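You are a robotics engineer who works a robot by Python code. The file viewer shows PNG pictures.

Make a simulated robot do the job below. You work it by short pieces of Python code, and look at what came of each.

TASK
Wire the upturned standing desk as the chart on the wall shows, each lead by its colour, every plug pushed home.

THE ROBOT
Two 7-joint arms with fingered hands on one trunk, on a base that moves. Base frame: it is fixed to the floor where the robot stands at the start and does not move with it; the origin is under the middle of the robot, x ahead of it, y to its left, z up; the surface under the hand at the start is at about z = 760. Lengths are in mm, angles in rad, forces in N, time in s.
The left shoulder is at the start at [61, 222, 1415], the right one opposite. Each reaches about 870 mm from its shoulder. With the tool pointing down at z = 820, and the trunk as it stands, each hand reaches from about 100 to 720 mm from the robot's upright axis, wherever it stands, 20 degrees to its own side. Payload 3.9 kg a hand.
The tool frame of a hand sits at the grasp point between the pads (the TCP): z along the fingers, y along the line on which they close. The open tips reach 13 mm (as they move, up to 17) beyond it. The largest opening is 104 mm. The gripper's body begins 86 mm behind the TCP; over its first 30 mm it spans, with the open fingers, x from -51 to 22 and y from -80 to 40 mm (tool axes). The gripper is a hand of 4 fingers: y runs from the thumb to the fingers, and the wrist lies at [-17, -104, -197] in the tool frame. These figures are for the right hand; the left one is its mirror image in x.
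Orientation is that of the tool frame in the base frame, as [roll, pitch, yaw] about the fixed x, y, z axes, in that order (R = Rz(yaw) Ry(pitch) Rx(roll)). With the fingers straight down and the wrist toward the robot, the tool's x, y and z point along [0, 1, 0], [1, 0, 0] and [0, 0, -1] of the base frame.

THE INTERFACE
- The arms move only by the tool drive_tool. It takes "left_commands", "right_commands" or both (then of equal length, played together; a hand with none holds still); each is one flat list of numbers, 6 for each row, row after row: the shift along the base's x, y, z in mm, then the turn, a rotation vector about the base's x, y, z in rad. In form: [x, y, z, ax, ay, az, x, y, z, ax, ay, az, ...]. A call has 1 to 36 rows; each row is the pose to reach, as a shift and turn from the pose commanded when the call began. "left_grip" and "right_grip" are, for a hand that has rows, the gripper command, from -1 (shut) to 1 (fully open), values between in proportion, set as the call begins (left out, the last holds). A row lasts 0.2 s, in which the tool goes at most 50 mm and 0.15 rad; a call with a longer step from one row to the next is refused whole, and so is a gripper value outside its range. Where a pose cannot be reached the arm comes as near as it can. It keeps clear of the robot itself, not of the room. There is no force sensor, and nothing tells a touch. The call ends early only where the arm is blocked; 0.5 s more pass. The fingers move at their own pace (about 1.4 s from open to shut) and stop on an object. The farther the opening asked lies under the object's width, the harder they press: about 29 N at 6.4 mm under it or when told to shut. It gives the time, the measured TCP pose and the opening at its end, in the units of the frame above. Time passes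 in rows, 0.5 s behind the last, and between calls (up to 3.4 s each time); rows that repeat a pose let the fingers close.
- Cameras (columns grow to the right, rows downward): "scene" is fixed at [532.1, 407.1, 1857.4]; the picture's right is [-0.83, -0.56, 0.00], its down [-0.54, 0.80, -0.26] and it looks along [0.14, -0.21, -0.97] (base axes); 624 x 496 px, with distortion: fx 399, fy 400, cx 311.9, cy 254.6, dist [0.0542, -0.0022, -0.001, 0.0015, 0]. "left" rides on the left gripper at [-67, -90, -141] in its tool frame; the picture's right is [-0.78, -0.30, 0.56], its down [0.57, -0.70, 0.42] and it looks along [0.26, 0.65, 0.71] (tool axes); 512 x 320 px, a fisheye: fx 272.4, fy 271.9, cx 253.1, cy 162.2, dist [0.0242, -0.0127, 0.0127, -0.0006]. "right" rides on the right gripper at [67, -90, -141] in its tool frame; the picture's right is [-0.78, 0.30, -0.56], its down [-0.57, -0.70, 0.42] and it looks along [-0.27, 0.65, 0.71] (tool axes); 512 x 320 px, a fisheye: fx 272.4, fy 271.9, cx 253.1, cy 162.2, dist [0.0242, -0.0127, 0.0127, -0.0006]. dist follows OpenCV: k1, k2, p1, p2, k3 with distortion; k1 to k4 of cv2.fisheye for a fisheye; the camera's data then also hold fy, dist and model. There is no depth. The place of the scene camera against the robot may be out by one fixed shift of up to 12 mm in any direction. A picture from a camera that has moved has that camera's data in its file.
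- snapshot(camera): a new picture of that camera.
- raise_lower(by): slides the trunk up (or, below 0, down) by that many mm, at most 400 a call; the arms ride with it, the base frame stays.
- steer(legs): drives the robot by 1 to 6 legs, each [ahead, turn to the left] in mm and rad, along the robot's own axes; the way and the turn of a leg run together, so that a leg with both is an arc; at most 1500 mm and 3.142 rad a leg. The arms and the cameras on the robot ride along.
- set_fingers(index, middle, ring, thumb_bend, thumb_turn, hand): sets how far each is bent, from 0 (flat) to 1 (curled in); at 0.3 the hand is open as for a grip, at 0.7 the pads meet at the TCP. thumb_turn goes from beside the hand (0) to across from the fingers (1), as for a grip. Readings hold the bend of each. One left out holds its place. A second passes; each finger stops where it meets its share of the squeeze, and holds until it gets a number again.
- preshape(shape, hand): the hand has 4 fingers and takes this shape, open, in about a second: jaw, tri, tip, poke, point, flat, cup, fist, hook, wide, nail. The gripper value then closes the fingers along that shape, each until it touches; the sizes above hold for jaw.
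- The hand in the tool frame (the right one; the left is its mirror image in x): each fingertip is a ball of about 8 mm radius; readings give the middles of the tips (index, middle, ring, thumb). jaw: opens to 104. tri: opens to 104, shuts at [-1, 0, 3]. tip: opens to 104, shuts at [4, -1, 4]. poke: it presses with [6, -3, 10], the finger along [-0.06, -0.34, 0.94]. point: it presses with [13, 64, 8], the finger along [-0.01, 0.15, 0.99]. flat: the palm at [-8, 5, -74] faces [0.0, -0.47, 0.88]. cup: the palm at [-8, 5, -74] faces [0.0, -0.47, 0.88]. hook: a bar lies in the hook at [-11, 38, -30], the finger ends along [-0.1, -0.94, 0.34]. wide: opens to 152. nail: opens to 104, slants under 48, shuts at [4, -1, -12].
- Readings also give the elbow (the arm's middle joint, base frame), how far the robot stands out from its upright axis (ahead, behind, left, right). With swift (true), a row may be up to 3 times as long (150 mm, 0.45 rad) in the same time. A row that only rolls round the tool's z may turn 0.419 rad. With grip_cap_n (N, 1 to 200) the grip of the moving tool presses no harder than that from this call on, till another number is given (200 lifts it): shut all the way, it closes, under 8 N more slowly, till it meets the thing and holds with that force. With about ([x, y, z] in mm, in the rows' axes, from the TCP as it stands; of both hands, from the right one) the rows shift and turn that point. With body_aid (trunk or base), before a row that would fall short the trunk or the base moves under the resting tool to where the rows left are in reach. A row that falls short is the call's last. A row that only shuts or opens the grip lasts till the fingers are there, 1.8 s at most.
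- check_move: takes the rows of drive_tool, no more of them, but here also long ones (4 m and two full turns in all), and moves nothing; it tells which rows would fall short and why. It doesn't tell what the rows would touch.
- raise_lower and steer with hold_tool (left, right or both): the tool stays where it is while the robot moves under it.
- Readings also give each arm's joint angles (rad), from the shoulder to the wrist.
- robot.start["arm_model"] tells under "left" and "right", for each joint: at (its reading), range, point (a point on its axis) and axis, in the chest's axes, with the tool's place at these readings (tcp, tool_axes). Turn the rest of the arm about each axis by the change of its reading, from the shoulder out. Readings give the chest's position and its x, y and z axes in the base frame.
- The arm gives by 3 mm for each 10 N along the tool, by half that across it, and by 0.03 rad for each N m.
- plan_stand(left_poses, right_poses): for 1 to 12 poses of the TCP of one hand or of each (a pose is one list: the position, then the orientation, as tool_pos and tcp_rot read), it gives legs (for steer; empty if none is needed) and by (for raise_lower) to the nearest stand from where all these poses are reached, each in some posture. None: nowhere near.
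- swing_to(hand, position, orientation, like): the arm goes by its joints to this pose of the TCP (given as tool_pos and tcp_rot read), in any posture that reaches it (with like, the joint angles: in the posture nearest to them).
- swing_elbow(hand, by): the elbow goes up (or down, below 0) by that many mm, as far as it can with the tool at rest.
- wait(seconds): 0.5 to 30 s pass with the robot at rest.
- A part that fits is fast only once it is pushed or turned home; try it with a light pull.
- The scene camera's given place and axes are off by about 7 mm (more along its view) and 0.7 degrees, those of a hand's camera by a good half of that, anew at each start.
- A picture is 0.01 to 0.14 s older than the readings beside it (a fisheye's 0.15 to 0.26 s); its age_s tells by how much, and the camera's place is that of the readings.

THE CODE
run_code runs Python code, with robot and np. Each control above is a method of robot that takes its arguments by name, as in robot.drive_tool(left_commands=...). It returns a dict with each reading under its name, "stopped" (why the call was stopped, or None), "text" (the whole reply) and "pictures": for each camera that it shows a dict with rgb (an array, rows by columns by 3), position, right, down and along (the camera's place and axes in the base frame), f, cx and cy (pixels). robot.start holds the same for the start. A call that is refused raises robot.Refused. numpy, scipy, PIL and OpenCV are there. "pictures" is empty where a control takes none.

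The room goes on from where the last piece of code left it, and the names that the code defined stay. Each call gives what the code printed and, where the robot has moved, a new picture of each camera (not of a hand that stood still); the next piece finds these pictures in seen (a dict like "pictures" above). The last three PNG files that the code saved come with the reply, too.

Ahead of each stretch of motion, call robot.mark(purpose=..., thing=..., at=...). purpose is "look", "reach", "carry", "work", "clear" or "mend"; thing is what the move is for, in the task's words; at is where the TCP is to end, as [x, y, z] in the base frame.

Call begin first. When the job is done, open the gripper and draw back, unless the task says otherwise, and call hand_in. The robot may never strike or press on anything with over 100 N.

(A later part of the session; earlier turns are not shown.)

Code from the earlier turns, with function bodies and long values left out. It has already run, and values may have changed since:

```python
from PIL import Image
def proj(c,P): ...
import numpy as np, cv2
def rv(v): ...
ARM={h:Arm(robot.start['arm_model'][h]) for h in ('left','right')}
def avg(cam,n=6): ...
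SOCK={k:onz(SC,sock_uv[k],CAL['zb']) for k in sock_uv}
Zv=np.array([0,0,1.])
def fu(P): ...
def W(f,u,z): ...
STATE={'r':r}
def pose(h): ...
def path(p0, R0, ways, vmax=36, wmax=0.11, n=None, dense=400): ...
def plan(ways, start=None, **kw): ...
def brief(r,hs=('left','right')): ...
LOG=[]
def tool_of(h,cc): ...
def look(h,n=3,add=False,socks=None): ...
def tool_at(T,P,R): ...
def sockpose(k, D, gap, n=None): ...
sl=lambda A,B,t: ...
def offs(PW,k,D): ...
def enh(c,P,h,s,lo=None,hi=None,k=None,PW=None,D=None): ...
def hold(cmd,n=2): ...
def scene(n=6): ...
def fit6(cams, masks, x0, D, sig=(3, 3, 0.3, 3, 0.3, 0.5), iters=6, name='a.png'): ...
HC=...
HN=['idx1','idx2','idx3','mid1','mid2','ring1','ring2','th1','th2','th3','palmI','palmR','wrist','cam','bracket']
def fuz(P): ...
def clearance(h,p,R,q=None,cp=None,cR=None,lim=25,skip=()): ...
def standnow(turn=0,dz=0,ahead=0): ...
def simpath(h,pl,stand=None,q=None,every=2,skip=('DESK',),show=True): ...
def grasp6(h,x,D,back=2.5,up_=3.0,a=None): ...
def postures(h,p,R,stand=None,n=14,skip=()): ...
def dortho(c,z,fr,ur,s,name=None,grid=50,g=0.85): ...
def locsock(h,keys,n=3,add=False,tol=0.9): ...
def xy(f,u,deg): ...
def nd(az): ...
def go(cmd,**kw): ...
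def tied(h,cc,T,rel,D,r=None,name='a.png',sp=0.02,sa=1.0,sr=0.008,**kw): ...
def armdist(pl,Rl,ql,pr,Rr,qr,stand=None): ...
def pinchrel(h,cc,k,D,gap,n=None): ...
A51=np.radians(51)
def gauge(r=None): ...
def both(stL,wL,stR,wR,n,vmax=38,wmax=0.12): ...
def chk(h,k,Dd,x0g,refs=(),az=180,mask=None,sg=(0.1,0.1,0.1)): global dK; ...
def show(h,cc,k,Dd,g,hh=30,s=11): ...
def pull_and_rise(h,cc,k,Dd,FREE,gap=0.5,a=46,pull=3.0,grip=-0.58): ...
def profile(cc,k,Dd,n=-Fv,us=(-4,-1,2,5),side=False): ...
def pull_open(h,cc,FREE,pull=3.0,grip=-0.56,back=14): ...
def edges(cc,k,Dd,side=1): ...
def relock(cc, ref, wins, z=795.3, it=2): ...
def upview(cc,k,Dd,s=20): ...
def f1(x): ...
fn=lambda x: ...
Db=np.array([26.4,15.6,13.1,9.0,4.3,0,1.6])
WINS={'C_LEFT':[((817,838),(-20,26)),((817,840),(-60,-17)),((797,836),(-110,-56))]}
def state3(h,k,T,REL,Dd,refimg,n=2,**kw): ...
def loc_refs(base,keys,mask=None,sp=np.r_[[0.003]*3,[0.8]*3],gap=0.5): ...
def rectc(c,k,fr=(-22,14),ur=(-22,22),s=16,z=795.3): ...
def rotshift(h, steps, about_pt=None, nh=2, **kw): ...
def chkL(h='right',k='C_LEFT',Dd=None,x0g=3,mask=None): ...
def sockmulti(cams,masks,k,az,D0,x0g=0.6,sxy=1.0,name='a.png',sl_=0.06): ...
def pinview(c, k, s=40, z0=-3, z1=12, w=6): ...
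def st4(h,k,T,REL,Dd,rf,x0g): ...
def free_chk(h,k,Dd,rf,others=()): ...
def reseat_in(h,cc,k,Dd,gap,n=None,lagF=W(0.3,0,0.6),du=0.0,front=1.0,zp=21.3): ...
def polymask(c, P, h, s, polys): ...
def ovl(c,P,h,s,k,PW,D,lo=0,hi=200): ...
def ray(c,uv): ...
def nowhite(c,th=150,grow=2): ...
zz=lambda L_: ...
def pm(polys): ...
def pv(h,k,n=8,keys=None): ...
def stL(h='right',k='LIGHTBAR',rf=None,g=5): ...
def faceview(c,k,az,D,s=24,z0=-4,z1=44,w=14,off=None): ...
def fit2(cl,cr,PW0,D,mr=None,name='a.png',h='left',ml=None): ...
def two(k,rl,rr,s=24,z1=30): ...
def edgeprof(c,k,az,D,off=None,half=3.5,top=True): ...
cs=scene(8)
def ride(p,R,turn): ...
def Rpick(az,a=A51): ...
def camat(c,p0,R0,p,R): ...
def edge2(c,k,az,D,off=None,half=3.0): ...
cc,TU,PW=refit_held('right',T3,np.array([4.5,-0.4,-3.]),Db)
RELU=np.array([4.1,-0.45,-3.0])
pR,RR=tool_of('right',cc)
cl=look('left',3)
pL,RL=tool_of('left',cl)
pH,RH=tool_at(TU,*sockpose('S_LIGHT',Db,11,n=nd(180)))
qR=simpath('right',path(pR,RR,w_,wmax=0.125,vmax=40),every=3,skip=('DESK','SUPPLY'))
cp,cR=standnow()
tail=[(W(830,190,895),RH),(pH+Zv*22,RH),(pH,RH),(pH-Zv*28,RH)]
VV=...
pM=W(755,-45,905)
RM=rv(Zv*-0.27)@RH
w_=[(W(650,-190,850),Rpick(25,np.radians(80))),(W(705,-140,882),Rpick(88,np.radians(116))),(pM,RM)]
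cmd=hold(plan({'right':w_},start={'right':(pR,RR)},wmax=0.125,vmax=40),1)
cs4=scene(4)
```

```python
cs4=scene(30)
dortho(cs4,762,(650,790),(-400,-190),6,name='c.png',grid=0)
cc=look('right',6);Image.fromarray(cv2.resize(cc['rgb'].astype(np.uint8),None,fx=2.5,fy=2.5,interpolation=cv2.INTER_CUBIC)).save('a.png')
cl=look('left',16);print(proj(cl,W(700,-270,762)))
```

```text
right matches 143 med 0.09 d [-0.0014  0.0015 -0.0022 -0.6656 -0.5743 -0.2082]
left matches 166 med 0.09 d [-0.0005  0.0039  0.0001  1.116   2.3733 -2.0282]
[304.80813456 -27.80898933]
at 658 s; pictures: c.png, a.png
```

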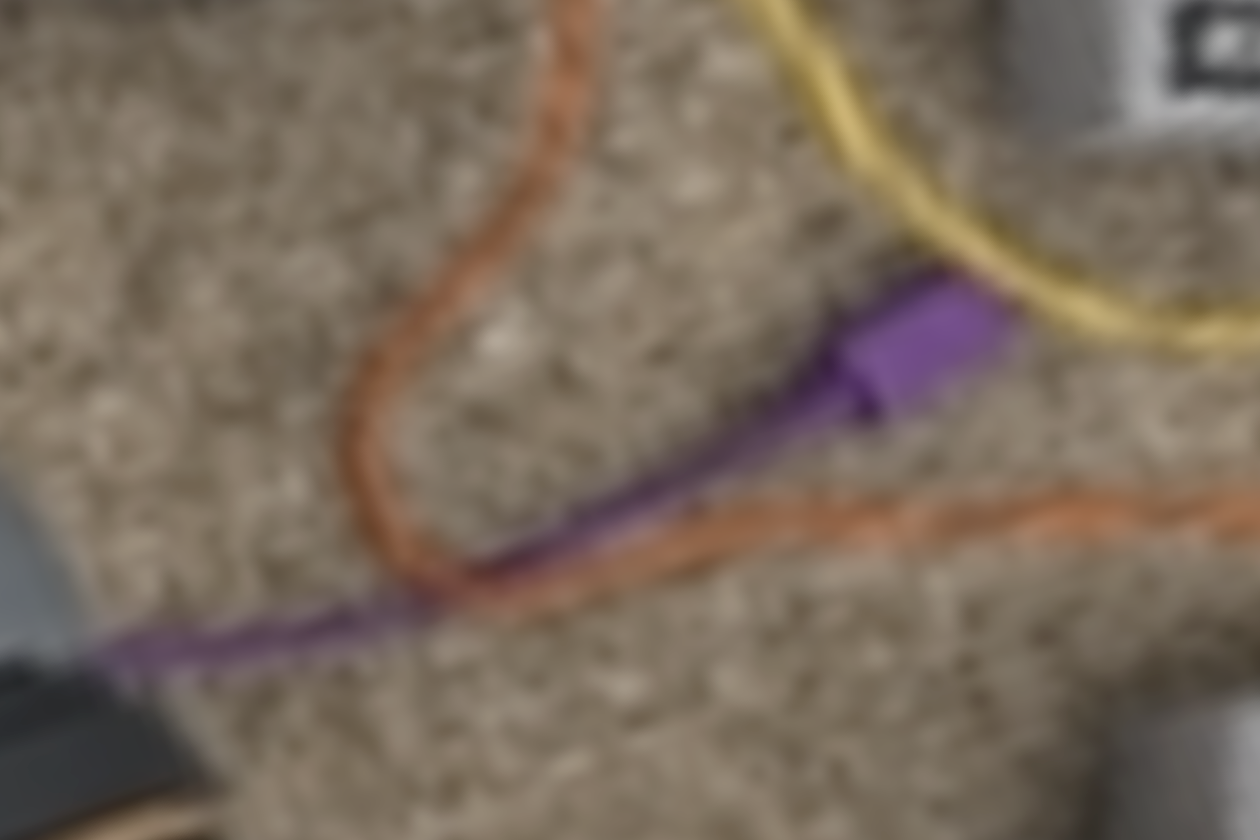

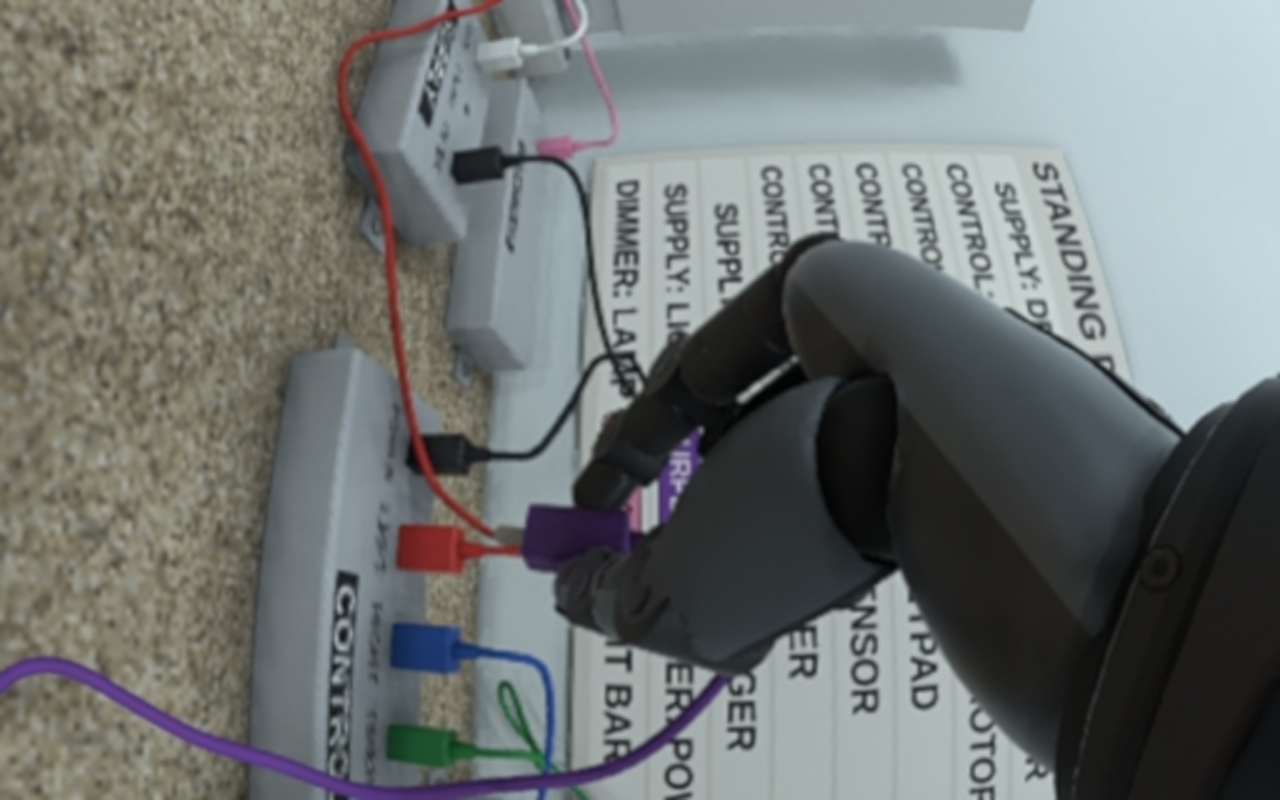

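```python
for turn in (0.2,0.27,0.4):
    for (f_,u_,az) in ((720,-150,-108),(700,-100,-105)):
        pg2,Rg2,_=grasp6('left',np.r_[xy(f_,u_,az),0,0,0],Db,back=5,up_=2.6,a=A51)
        print(turn,f_,u_);postures('left',pg2,Rg2,stand=standnow(turn),n=5,skip=('DESK',))
```

```text
0.2 720 -150
[0.35, -0.12, -0.7, 1.4, 0.33, -0.94, 0.76] [344.0, 165.0, 914.0] {'CONTROL': ('palmR', 13)}
[0.3, -0.22, -0.61, 1.38, 0.27, -0.98, 0.66] [333.0, 140.0, 915.0] {'CONTROL': ('palmR', 13)}
[0.53, 0.11, -0.97, 1.44, 0.47, -0.82, 1.07] [385.0, 228.0, 933.0] {'CONTROL': ('palmR', 13)}
[1.58, 0.22, -2.06, 1.16, -1.92, 0.07, -1.35] [531.0, 208.0, 1171.0] {'CONTROL': ('palmR', 13)}
0.2 700 -100
[0.13, -0.2, -0.56, 1.58, 0.23, -1.05, 0.58] [291.0, 145.0, 900.0] {'CONTROL': ('idx3', 34)}
[0.13, -0.2, -0.55, 1.58, 0.23, -1.05, 0.58] [291.0, 145.0, 900.0] {'CONTROL': ('idx3', 34)}
[0.13, -0.2, -0.55, 1.58, 0.23, -1.05, 0.58] [291.0, 144.0, 900.0] {'CONTROL': ('idx3', 34)}
[1.52, 0.43, -2.21, 1.46, -0.5, -0.24, -2.85] [523.0, 274.0, 1166.0] {'CONTROL': ('idx3', 34)}
[1.52, 0.43, -2.21, 1.46, -0.51, -0.24, -2.83] [523.0, 273.0, 1167.0] {'CONTROL': ('idx3', 34)}
0.27 720 -150
[0.38, -0.19, -0.72, 1.32, 0.34, -0.93, 0.72] [340.0, 157.0, 922.0] {'CONTROL': ('palmR', 13)}
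[0.49, -0.04, -0.89, 1.35, 0.44, -0.86, 0.91] [362.0, 197.0, 928.0] {'CONTROL': ('palmR', 13)}
[1.13, 0.28, -1.69, 1.39, 0.54, -0.4, 1.88] [474.0, 275.0, 1056.0] {'CONTROL': ('palmR', 13)}
[1.72, 0.03, -2.17, 1.12, -2.36, 0.03, -0.7] [513.0, 168.0, 1192.0] {'CONTROL': ('palmR', 13)}
[1.88, -0.12, -2.33, 1.32, 2.83, 0.26, 0.66] [502.0, 120.0, 1216.0] {'CONTROL': ('palmR', 13)}
0.27 700 -100
[0.69, 0.36, -1.24, 1.59, 0.5, -0.69, 1.4] [391.0, 307.0, 968.0] {'CONTROL': ('idx3', 34)}
[0.48, 0.18, -0.71, 1.34, -2.4, 0.82, -2.52] [356.0, 264.0, 930.0] {'CONTROL': ('idx3', 34)}
[0.56, 0.25, -0.82, 1.34, -2.34, 0.77, -2.43] [373.0, 282.0, 945.0] {'CONTROL': ('idx3', 34)}
[1.93, -0.03, -2.38, 1.53, 2.83, 0.4, 0.68] [505.0, 139.0, 1239.0] {'CONTROL': ('idx3', 34)}
0.4 720 -150
[0.59, -0.15, -0.97, 1.2, 0.52, -0.81, 0.87] [357.0, 189.0, 946.0] {'CONTROL': ('palmR', 13)}
[0.68, -0.08, -1.09, 1.22, 0.59, -0.76, 0.99] [372.0, 210.0, 956.0] {'CONTROL': ('palmR', 13)}
[1.44, 0.05, -2.07, 1.14, 0.16, -0.09, 2.68] [474.0, 233.0, 1115.0] {'CONTROL': ('palmR', 13)}
[1.8, -0.21, -2.25, 0.97, -2.51, -0.07, -0.41] [477.0, 139.0, 1187.0] {'CONTROL': ('palmR', 13)}
[1.25, 0.06, -1.69, 0.91, -1.41, 0.28, -2.42] [459.0, 242.0, 1075.0] {'CONTROL': ('palmR', 13)}
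0.4 700 -100
[0.28, -0.24, -0.72, 1.39, 0.32, -0.99, 0.61] [293.0, 156.0, 915.0] {'CONTROL': ('idx3', 34)}
[0.28, -0.24, -0.72, 1.39, 0.31, -0.99, 0.61] [293.0, 156.0, 915.0] {'CONTROL': ('idx3', 34)}
[0.97, 0.28, -1.53, 1.47, 0.58, -0.52, 1.6] [410.0, 309.0, 1019.0] {'CONTROL': ('idx3', 34)}
[1.32, 0.27, -1.93, 1.41, 0.26, -0.26, 2.36] [456.0, 300.0, 1100.0] {'CONTROL': ('idx3', 34)}
[1.72, 0.05, -2.1, 1.22, -2.52, 0.07, -0.63] [486.0, 213.0, 1193.0] {'CONTROL': ('idx3', 34)}
at 658 s; pictures: none, as the robot has not moved
```

```python
r=robot.steer(legs=[[0,0.28]],hold_tool='left');STATE['r']=r;LOG.append(r);brief(r)
cs4=scene(8);dortho(cs4,765,(500,900),(-450,300),1.6,name='c.png');
```

```text
t 660.9 stopped None chest [187.5, 20.1, 1175.1] base [184.9, 24.5, 0.472]
left [481.4, 603.4, 911.0] [607.  476.9] [2.741, -0.75, 0.76] open 23.4 q [-0.227, 1.215, -0.056, 1.557, -0.616, 0.918, 0.682] elbow [13.1, 487.7, 1072.6] tips [-8.7, 17.5, 3.8] [-0.4, -21.4, 2.5]
right [694.6, 278.1, 906.9] [739.9 111.3] [2.829, 0.786, 2.988] open 9.4 q [0.545, 0.724, -1.072, 2.051, -0.173, -0.867, 0.26] elbow [570.0, -210.9, 987.9] tips [7.8, 11.0, 4.0] [1.6, -15.2, 2.3]
at 661 s; pictures: scene, right, c.png
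```

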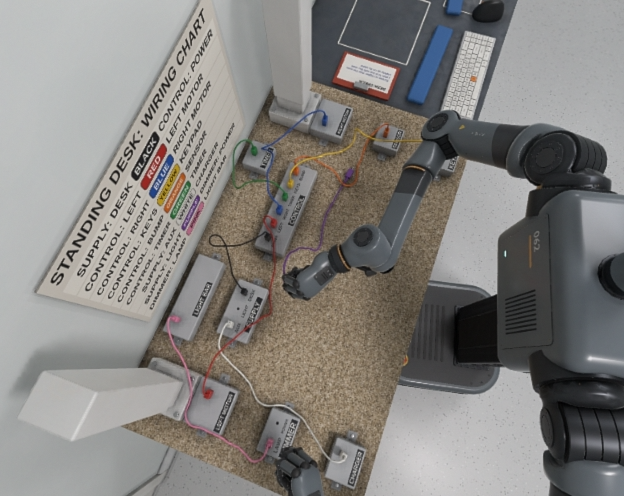

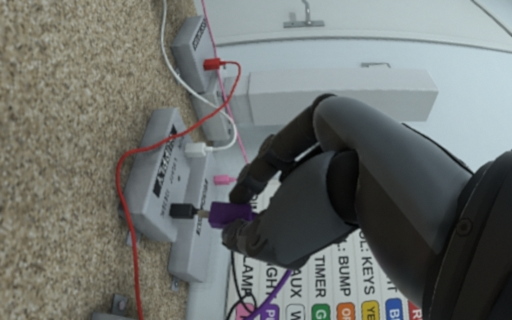

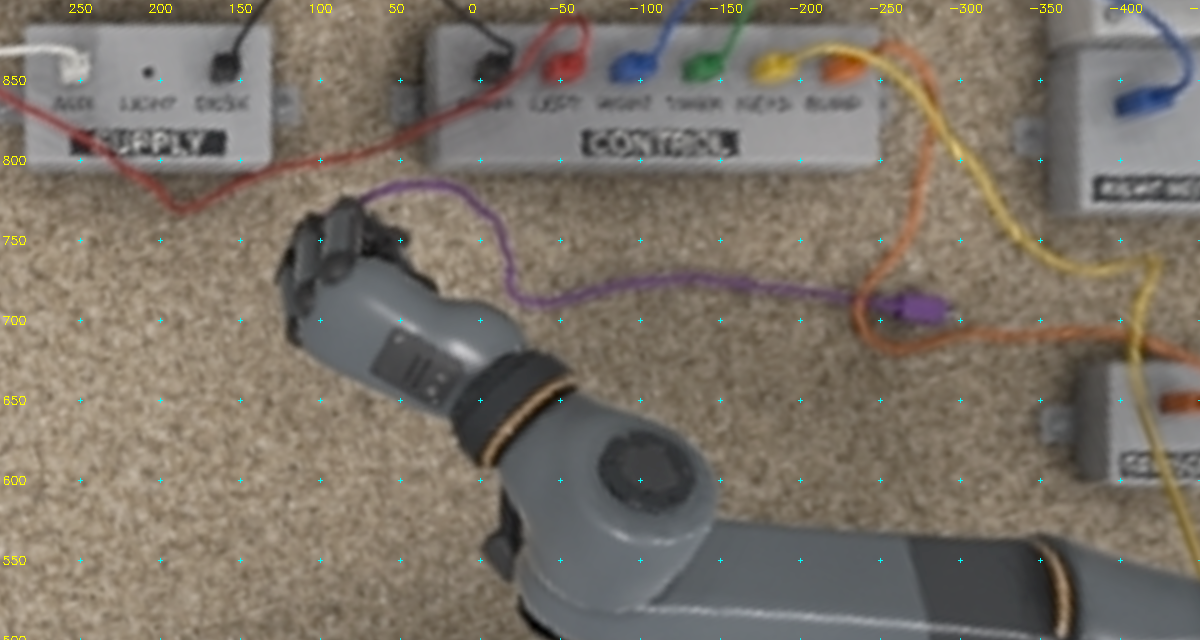

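```python
pR,RR=pose('right')
w_=[(W(712,235,888),rv(Zv*0.15)@RR)]
r=go(hold(plan({'right':w_},vmax=22),1))
cs4=scene(8);dortho(cs4,765,(500,900),(-450,300),1.6,name='c.png');
```

```text
t 662.9 stopped None chest [187.3, 20.4, 1175.1] base [184.9, 24.5, 0.472]
right [639.4, 391.9, 886.9] [712.3 234.8] [2.834, 0.788, 3.141] open 9.4 q [0.698, 0.417, -1.192, 1.765, -0.171, -0.812, 0.227] elbow [568.4, -112.3, 976.8] tips [7.8, 11.0, 4.0] [1.6, -15.2, 2.3]
at 663 s; pictures: scene, right, c.png
```

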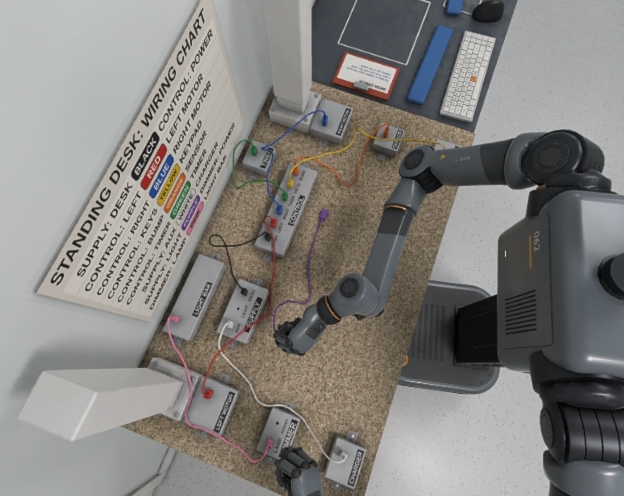

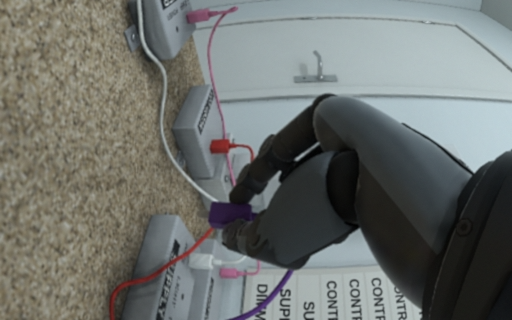

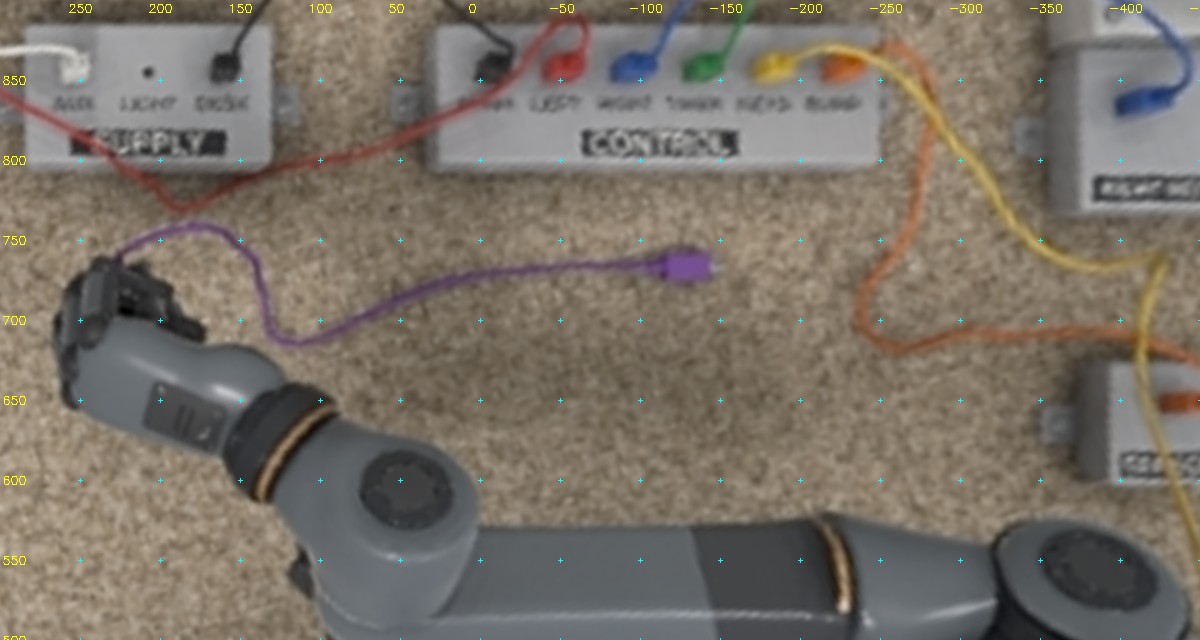

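```python
x2=fit6([cs4],[None],np.r_[xy(734,-131,-90),0,0,0],Db,sig=(4,4,0.4,0.3,0.03,0.03),name='a.png',iters=8);print(fu(np.r_[x2[:2],0]),np.degrees(x2[2]-0.231))
print(HC,HN)
for (f_,u_,az) in ((734,-131,-90),(742,-125,-100),(715,-60,-85)):
    for a in (A51,np.radians(58)):
        pg2,Rg2,_=grasp6('left',np.r_[xy(f_,u_,az),0,0,0],Db,back=5,up_=2.6,a=a)
        cp,cR=standnow();q,e=ARM['left'].ik(cR.T@(pg2-cp),cR.T@Rg2,np.array([1.0,0.3,-1.5,1.4,0.55,-0.5,1.6]),it=50,null=0.02)
        print(f_,u_,az,round(np.degrees(a)),np.round(q,2),round(e),np.round(fuz(cp+cR@ARM['left'].fk(q,True)[2][3])),clearance('left',pg2,Rg2,q,cp,cR,lim=45,skip=('DESK',)))
```

```text
fit [742.97  42.8   -1.34   0.02  -0.    -0.  ] sd [0.25 0.41 0.02 0.3  0.03 0.03] rms [9.53]
[ 733.  -128.8] -89.72690871034187
[((7.5, 15, 3.7), (9, 27, -10), 8.5), ((9, 27, -10), (12, 36, -35), 9.5), ((12, 36, -35), (14, 30, -78), 11), ((-11, 32, -28), (-10, 30, -78), 10), ((-11, 32, -28), (-11, 12, -28), 9.5), ((-34, 30, -34), (-34, 28, -78), 10), ((-34, 30, -34), (-33, 8, -35), 9.5), ((0.3, -15.7, 3), (0, -25, -17), 9), ((0, -25, -17), (0, -33, -51), 12), ((0, -33, -51), (0, -40, -100), 22), ((8, 22, -86), (-5, -50, -130), 20), ((-33, 22, -86), (-28, -50, -130), 20), ((-17, -65, -145), (-17, -104, -197), 46), ((67, -90, -141), (70, -96, -150), 24), ((67, -90, -141), (0, -71, -153), 12)] ['idx1', 'idx2', 'idx3', 'mid1', 'mid2', 'ring1', 'ring2', 'th1', 'th2', 'th3', 'palmI', 'palmR', 'wrist', 'cam', 'bracket']
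734 -131 -90 51 [ 0.75  0.21 -1.33  1.43  0.21 -0.76  1.86] 0 [409. 267. 970.] {'CONTROL': ('idx3', 7)}
734 -131 -90 58 [ 0.81  0.18 -1.36  1.42  0.23 -0.89  1.85] 0 [423. 257. 981.] {'CONTROL': ('idx3', 7)}
742 -125 -100 51 [ 0.9   0.27 -1.41  1.39  0.47 -0.59  1.69] 0 [ 436.  280. 1003.] {'CONTROL': ('idx3', -6)}
742 -125 -100 58 [ 0.94  0.24 -1.43  1.39  0.44 -0.71  1.69] 0 [ 445.  272. 1010.] {'CONTROL': ('idx3', -3)}
715 -60 -85 51 [ 0.65  0.41 -1.29  1.65  0.13 -0.81  1.92] 0 [374. 324. 963.] {'CONTROL': ('idx3', 28)}
715 -60 -85 58 [ 0.72  0.39 -1.34  1.65  0.16 -0.94  1.91] 0 [392. 317. 974.] {'CONTROL': ('idx3', 28)}
at 663 s; pictures: a.png
```

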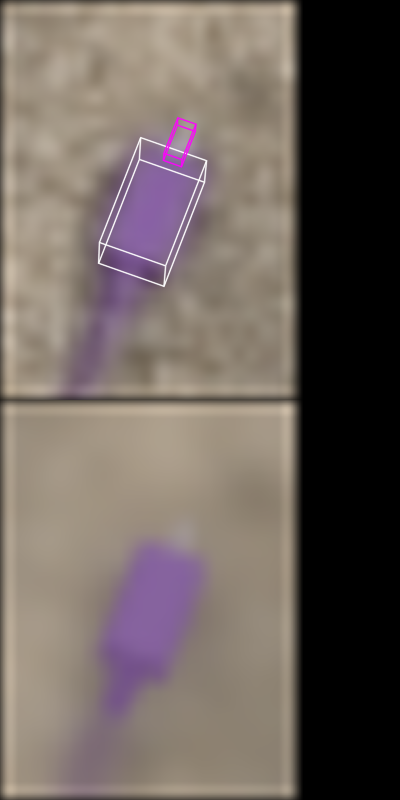

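```python
pR,RR=pose('right');pH,RH=tool_at(TU,*sockpose('S_LIGHT',Db,11,n=nd(180)))
apex=(W(625,262,985),rv(Zv*0.08)@RR)
for w_ in ([apex],[apex,(W(760,230,945),RH),(W(835,211,885),RH),(pH,RH),(pH-Zv*28,RH)]):
    cmd=plan({'right':w_},vmax=30);print(len(cmd['right_commands'])//6,robot.check_move(**cmd)['text'].split('\n')[0][:200])
```

```text
7 every row is in reach
17 every row is in reach
at 663 s; pictures: scene
```

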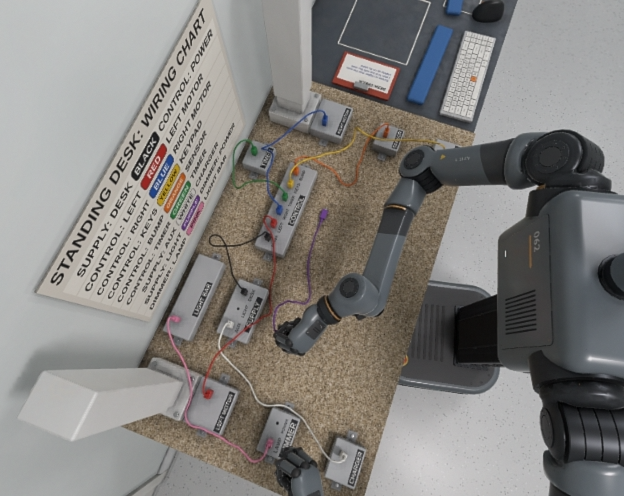

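```python
r=go(hold(plan({'right':[apex]},vmax=26),1))
cs4=scene(8);dortho(cs4,765,(450,900),(-300,450),1.6,name='c.png');
```

```text
t 664.8 stopped None chest [187.3, 20.1, 1175.2] base [184.9, 24.6, 0.472]
right [547.1, 397.1, 987.3] [623.6 261. ] [2.828, 0.79, -3.067] open 9.4 q [0.824, 0.351, -1.201, 2.037, -0.038, -1.127, 0.162] elbow [578.6, -75.3, 997.6] tips [7.8, 11.0, 4.0] [1.6, -15.2, 2.3]
at 665 s; pictures: scene, right, c.png
```

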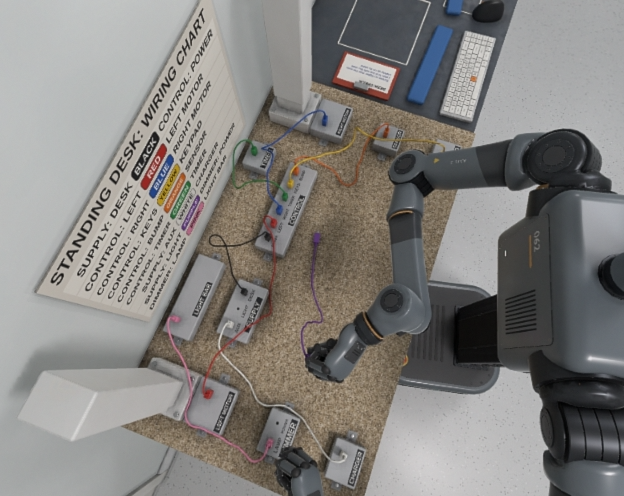

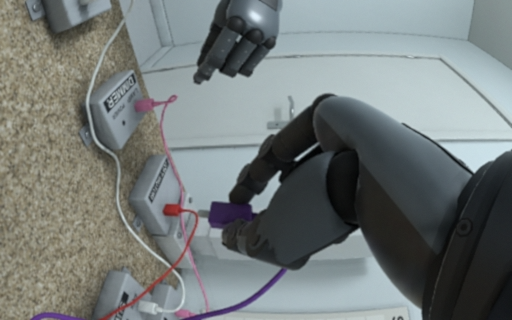

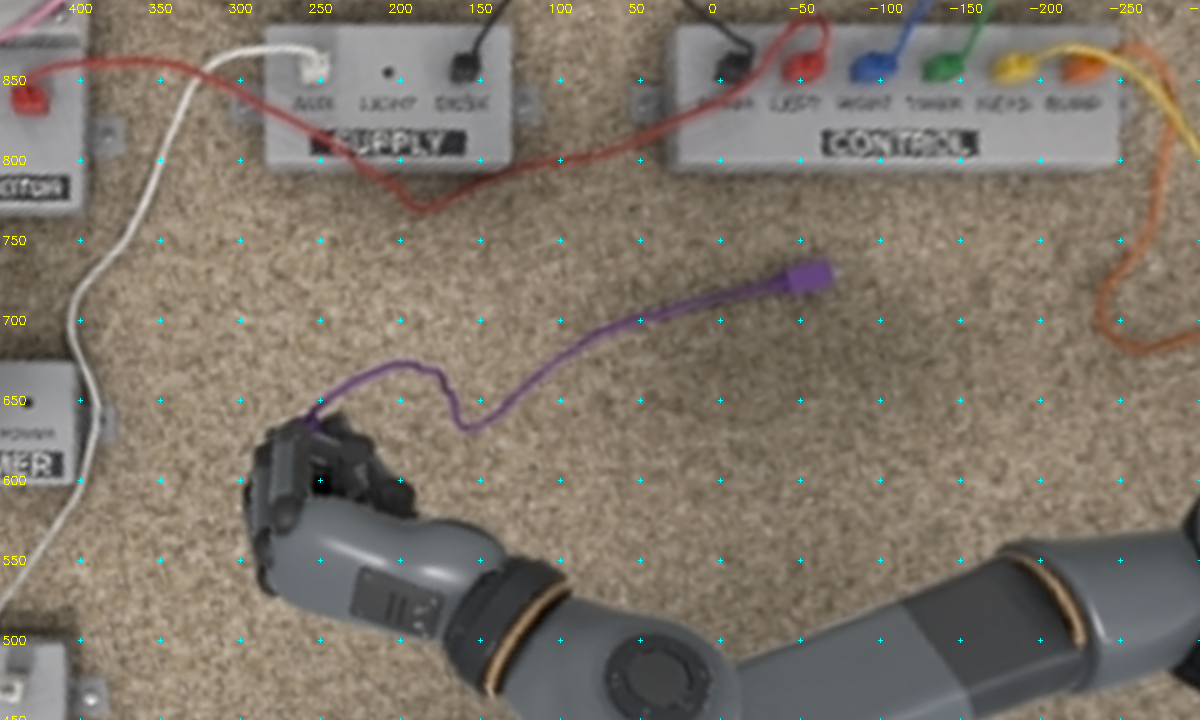

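```python
cc=look('right',5);pR,RR=tool_of('right',cc)
for i in range(2): TU,PW=tied('right',cc,TU,RELU,Db,name=None,sa=2,sp=0.05,sr=0.02)
print('angle',np.degrees(np.arccos(TU[1][2,0])))
pH,RH=tool_at(TU,*sockpose('S_LIGHT',Db,11,n=nd(180)))
cl=look('left',3);pL,RL=tool_of('left',cl)
Rw=rv(Zv*np.radians(150-180))@RL;pw=W(735,375,905)
waysR=[(W(755,228,945),RH),(W(835,211,885),RH),(pH,RH)];waysL=[(W(640,440,925),sl(RL,Rw,0.4)),(pw,Rw)]
cmd=hold(plan({'right':waysR,'left':waysL},start={'right':(pR,RR),'left':(pL,RL)},vmax=30),2);n=len(cmd['right_commands'])//6-2
cp,cR=standnow();qa=np.array(STATE['r']['left_joint angles']);qb=np.array(STATE['r']['right_joint angles']);dm=[]
for (p1,R1),(p2,R2) in zip(path(pL,RL,waysL,n=n),path(pR,RR,waysR,n=n)):
    qa,_=ARM['left'].ik(cR.T@(p1-cp),cR.T@R1,qa,it=10,null=0.02);qb,_=ARM['right'].ik(cR.T@(p2-cp),cR.T@R2,qb,it=10,null=0.02);dm.append(armdist(p1,R1,qa,p2,R2,qb)[0])
print(dm)
if min(dm)>50:
    r=go(cmd)
    if r:
        STATE['cmd']=(pH,RH)
        cr=locsock('right',['S_LIGHT'],n=8);refSr=cr;cl=locsock('left',['S_LIGHT'],n=8);refSl=cl
        p2,R2=tool_of('right',cr);print('lag',np.round(fuz(p2-pH),2),gauge())
        for i in range(2): TU,PW=tied('right',cr,TU,RELU,Db,name=None,sa=2,sp=0.1,sr=0.02)
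        print('TIP',*offs(PW,'S_LIGHT',Db));pinchrel('right',cr,'S_LIGHT',Db,0)
        Image.fromarray(np.hstack([ovl(cr,SOCK['S_LIGHT']+Zv*18,40,9,'S_LIGHT',PW,Db)[0],ovl(cl,SOCK['S_LIGHT']+Zv*18,24,15,'S_LIGHT',PW,Db)[0]])).save('b.png')
        Image.fromarray(np.hstack([pinview(cr,'S_LIGHT',s=24,z0=-4,z1=30,w=14),pinview(cl,'S_LIGHT',s=24,z0=-4,z1=30,w=14)])).save('a.png')
        print(np.round(fuz(cr['position']-SOCK['S_LIGHT'])),np.round(fuz(cl['position']-SOCK['S_LIGHT'])))
```

```text
right matches 165 med 0.08 d [-0.0016  0.0013  0.0004 -0.7195 -0.0934  0.6575]
in hand change [ 0.5    0.174 -0.066 -0.024 -0.057 -0.048] sd [0.079 0.099 0.161 0.014 0.011 0.006] rms [10.5]
rel [ 4.42  0.02 -3.33]
in hand change [ 0.348  0.384 -0.301 -0.019 -0.014  0.005] sd [0.072 0.095 0.156 0.015 0.011 0.007] rms [11.0]
rel [ 4.4  -0.03 -3.37]
angle 51.58383588486853
left matches 156 med 0.08 d [-0.0009  0.003  -0.001  -0.0641  1.3382 -1.2858]
[143, 140, 139, 139, 137, 133, 131, 129, 127, 120, 113, 109]
t 668.0 stopped None chest [187.5, 20.2, 1174.9] base [184.9, 24.5, 0.472]
left [631.0, 531.6, 906.6] [736.1 372.7] [2.735, -0.75, 0.244] open 23.4 q [0.609, 0.941, -0.609, 0.979, -0.764, 1.377, 0.592] elbow [211.3, 514.2, 1045.6] tips [-8.7, 17.5, 3.8] [-0.4, -21.4, 2.5]
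right [774.3, 397.3, 835.2] [844.8 209.1] [2.852, 0.864, 3.033] open 9.4 q [0.747, 0.328, -1.101, 1.29, -0.279, -0.548, 0.286] elbow [568.8, -83.4, 981.0] tips [7.8, 11.0, 4.0] [1.6, -15.2, 2.3]
{'S_LIGHT': ([0.08, 0.2], [-0.04, 0.23], 3.0)}
right matches 25 med 0.13 d [-0.0009  0.0005 -0.0019  0.1693 -0.5248  0.6224]
{'S_LIGHT': ([0.24, 4.03], [5.34, 3.27], 7.4)}
left matches 152 med 0.11 d [ 0.0012  0.0039 -0.0003  0.4845  1.4782 -2.2297]
lag [ 0.33 -0.87 -2.97] [2. 2.]
in hand change [ 0.223  0.45  -0.282 -0.032 -0.002  0.011] sd [0.076 0.1   0.166 0.015 0.013 0.008] rms [9.0]
rel [ 4.32  0.06 -3.29]
in hand change [ 0.174  0.393 -0.29  -0.021  0.026 -0.009] sd [0.073 0.096 0.163 0.015 0.013 0.007] rms [9.0]
rel [ 4.36  0.05 -3.18]
TIP [ 0.78 -0.91  8.15] [ 0.024  0.001 -0.   ]
index [-2.8 12.6 34.2] thumb [ -3.3 -14.4  35.1]
[-163.  -76.   64.] [-224.  301.  133.]
at 668 s; pictures: scene, right, left, b.png, a.png
```

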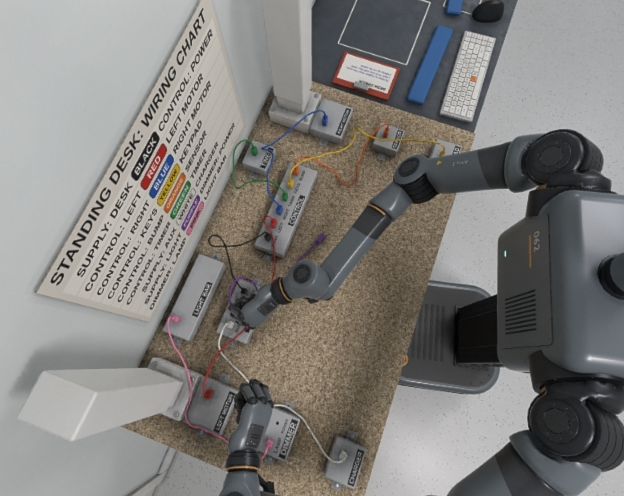

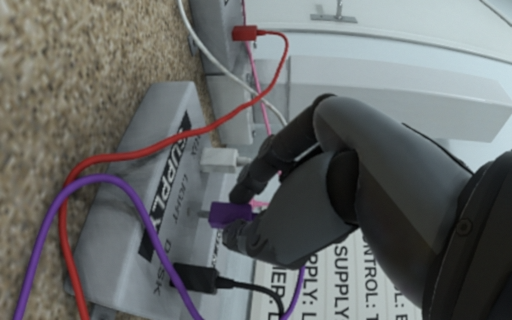

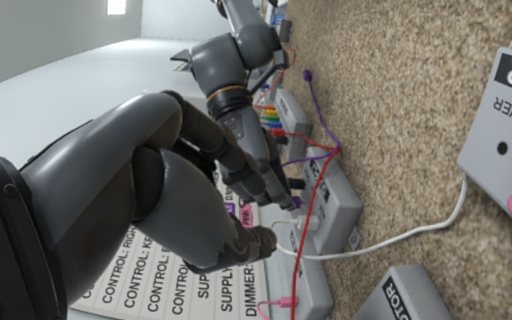

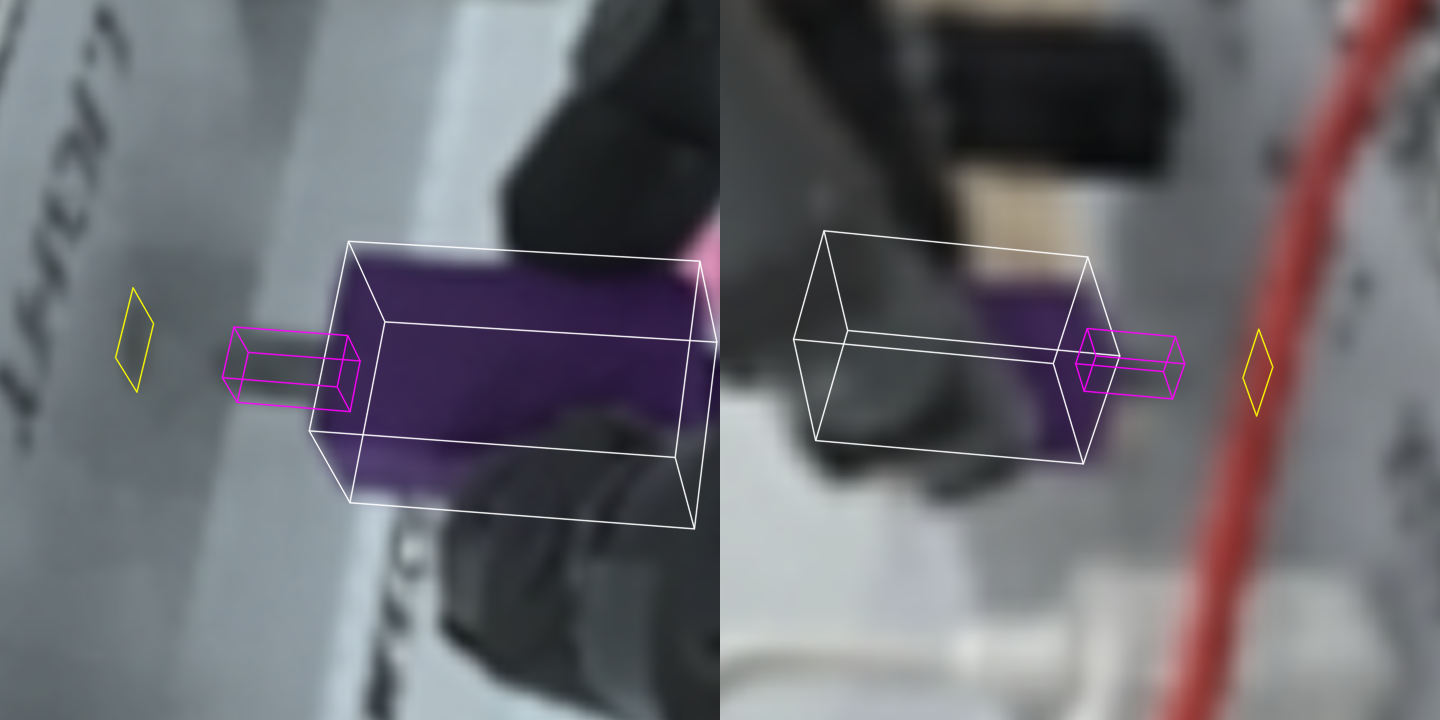

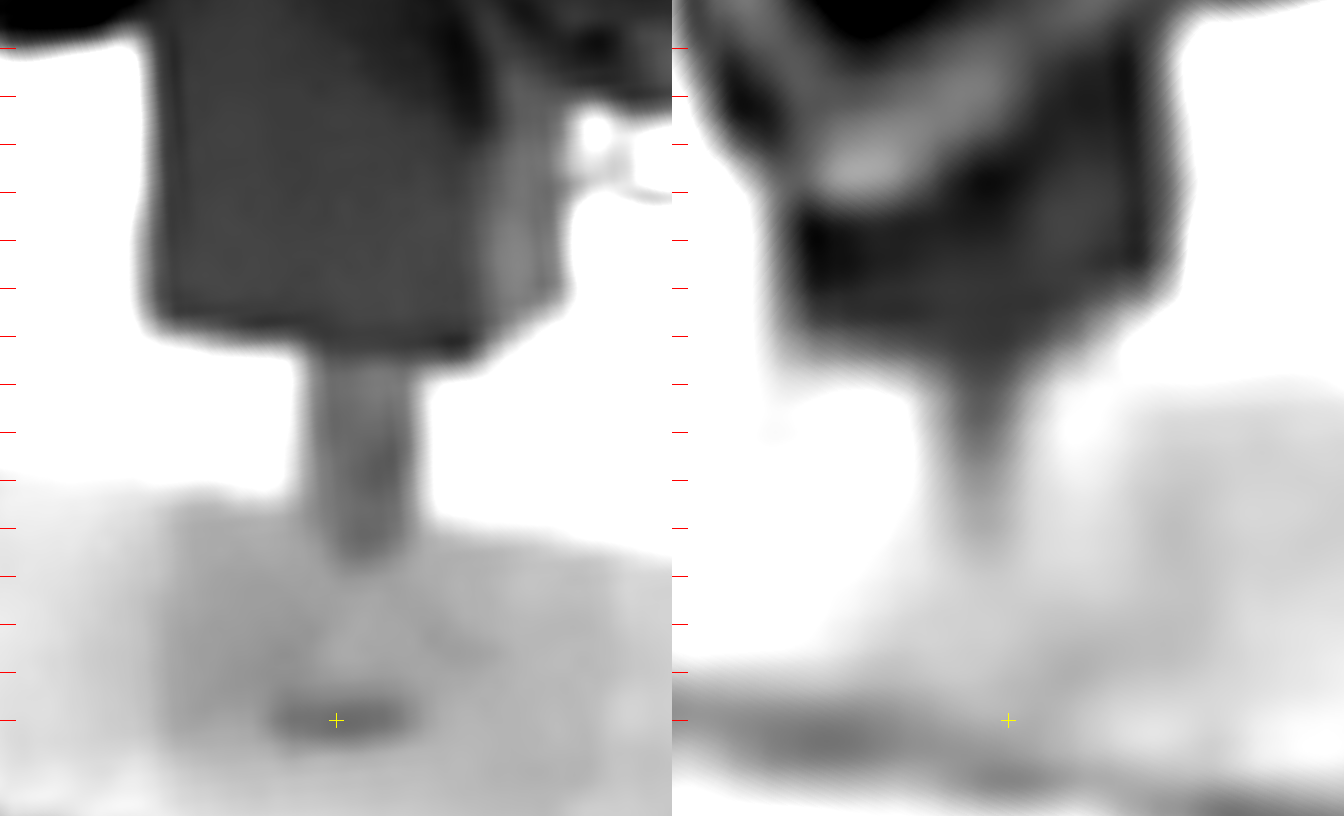

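```python
cs4=scene(20);a_=dortho(cs4,850,(680,980),(-60,330),3,name='c.png')
c_=dict(cr);c_['rgb']=avg('right',10)['rgb']
Image.fromarray(np.rot90(cv2.resize(np.clip(c_['rgb'][140:320,0:360]*1.25,0,255).astype(np.uint8),None,fx=4,fy=4,interpolation=cv2.INTER_CUBIC)).copy()).save('a.png')
c_=dict(cl);c_['rgb']=avg('left',16)['rgb']
Image.fromarray(np.rot90(enh(c_,W(830,150,830),60,9),3).copy()).save('b.png')
```

```text
at 668 s; pictures: c.png, a.png, b.png
```

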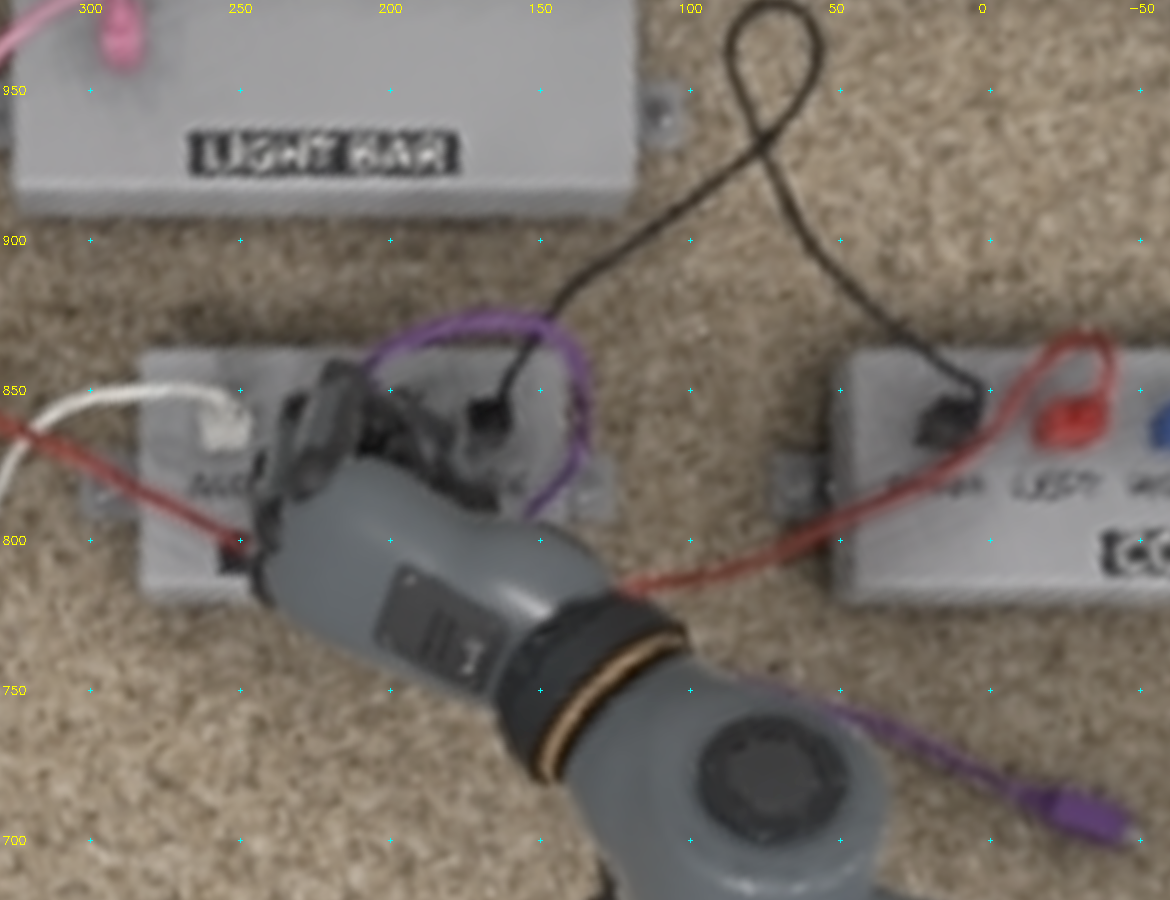

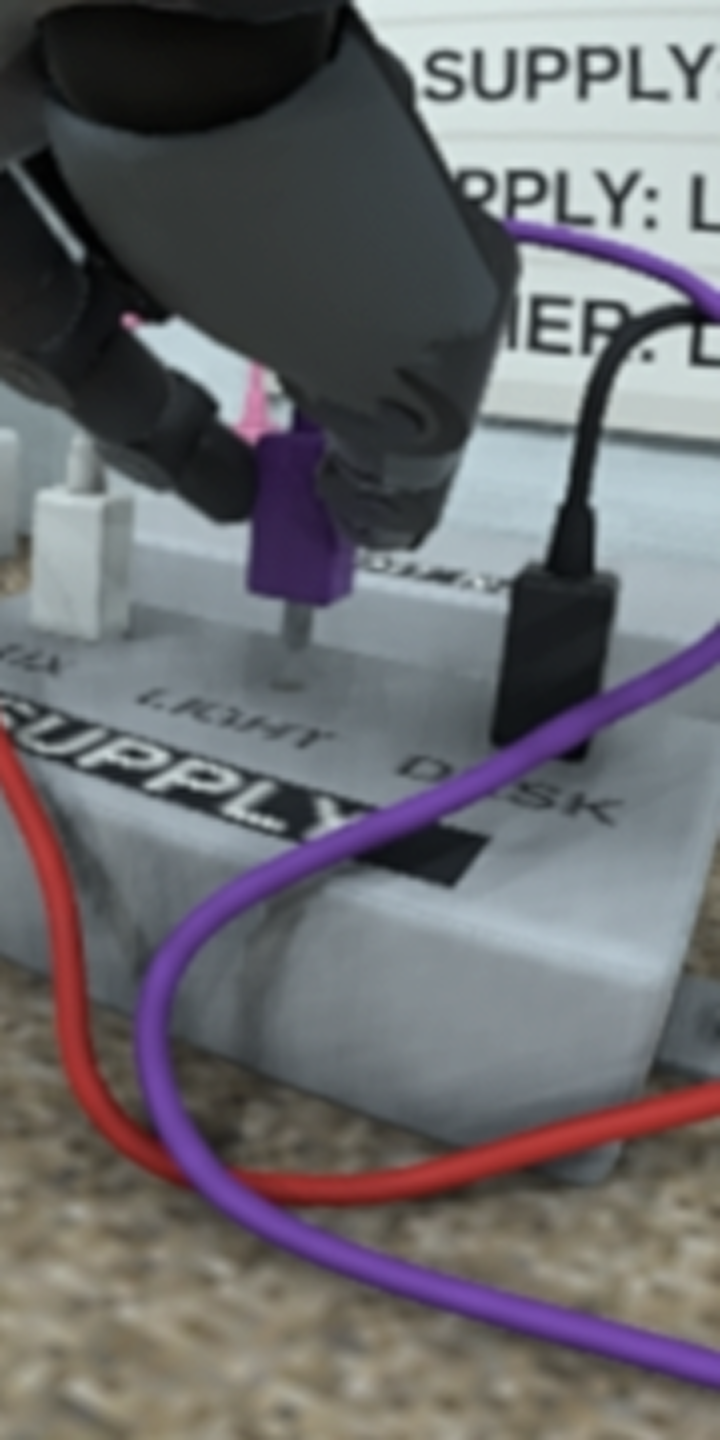

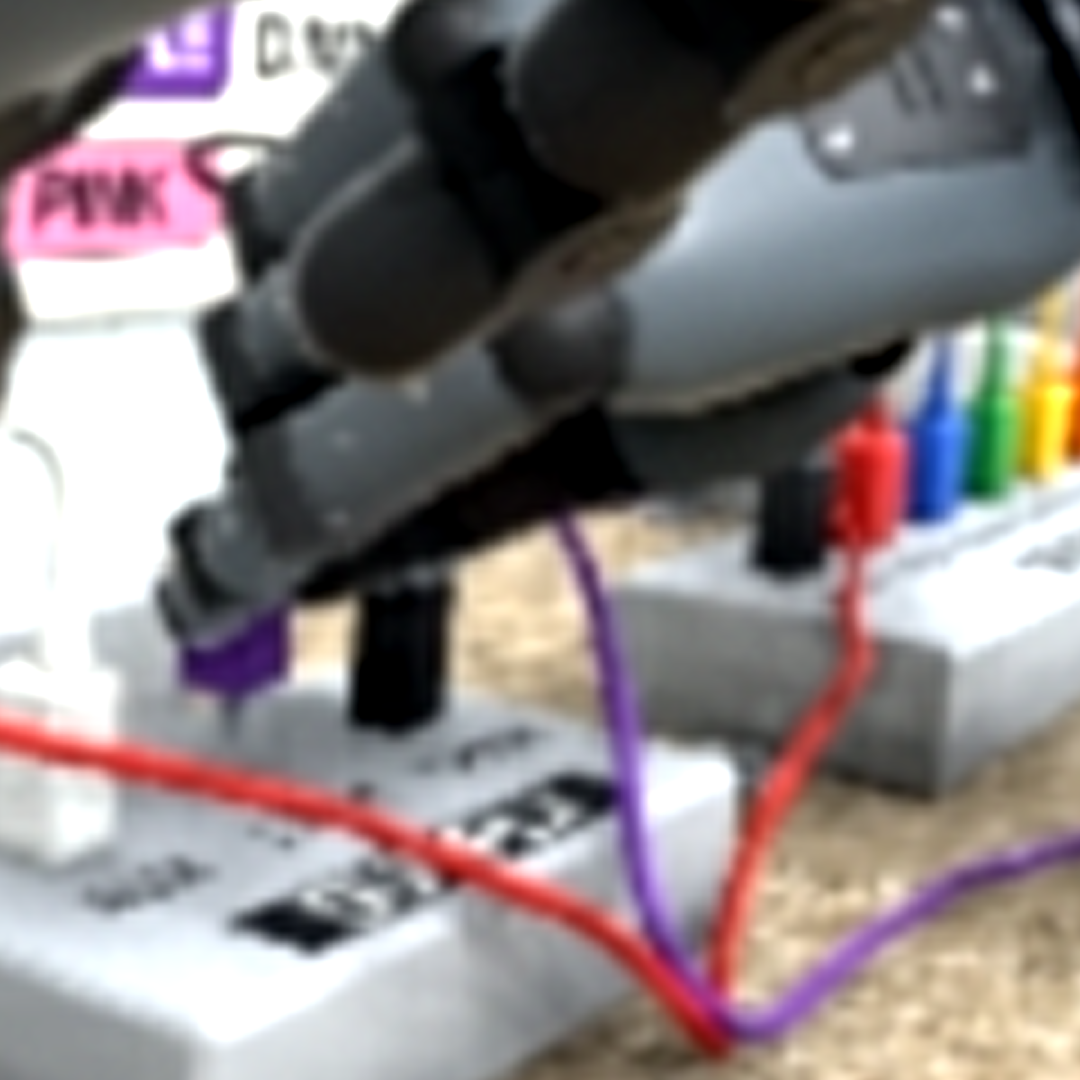

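```python
print(WINS['S_AUX'])
Image.fromarray(np.hstack([pinview(c_,k,s=16,z0=-4,z1=44,w=16) for k in ('S_AUX','S_LIGHT','S_DESK')])).save('b.png')
Image.fromarray(np.vstack([dortho(c__,795.3,(785,880),(125,290),4,grid=10) for c__ in (S0c if 'S0c' in globals() else cs,cr,cl)])).save('a.png')
```

```text
[((820, 838), (238, 270)), ((820, 856), (186, 230)), ((797, 816), (180, 262))]
at 668 s; pictures: b.png, a.png
```

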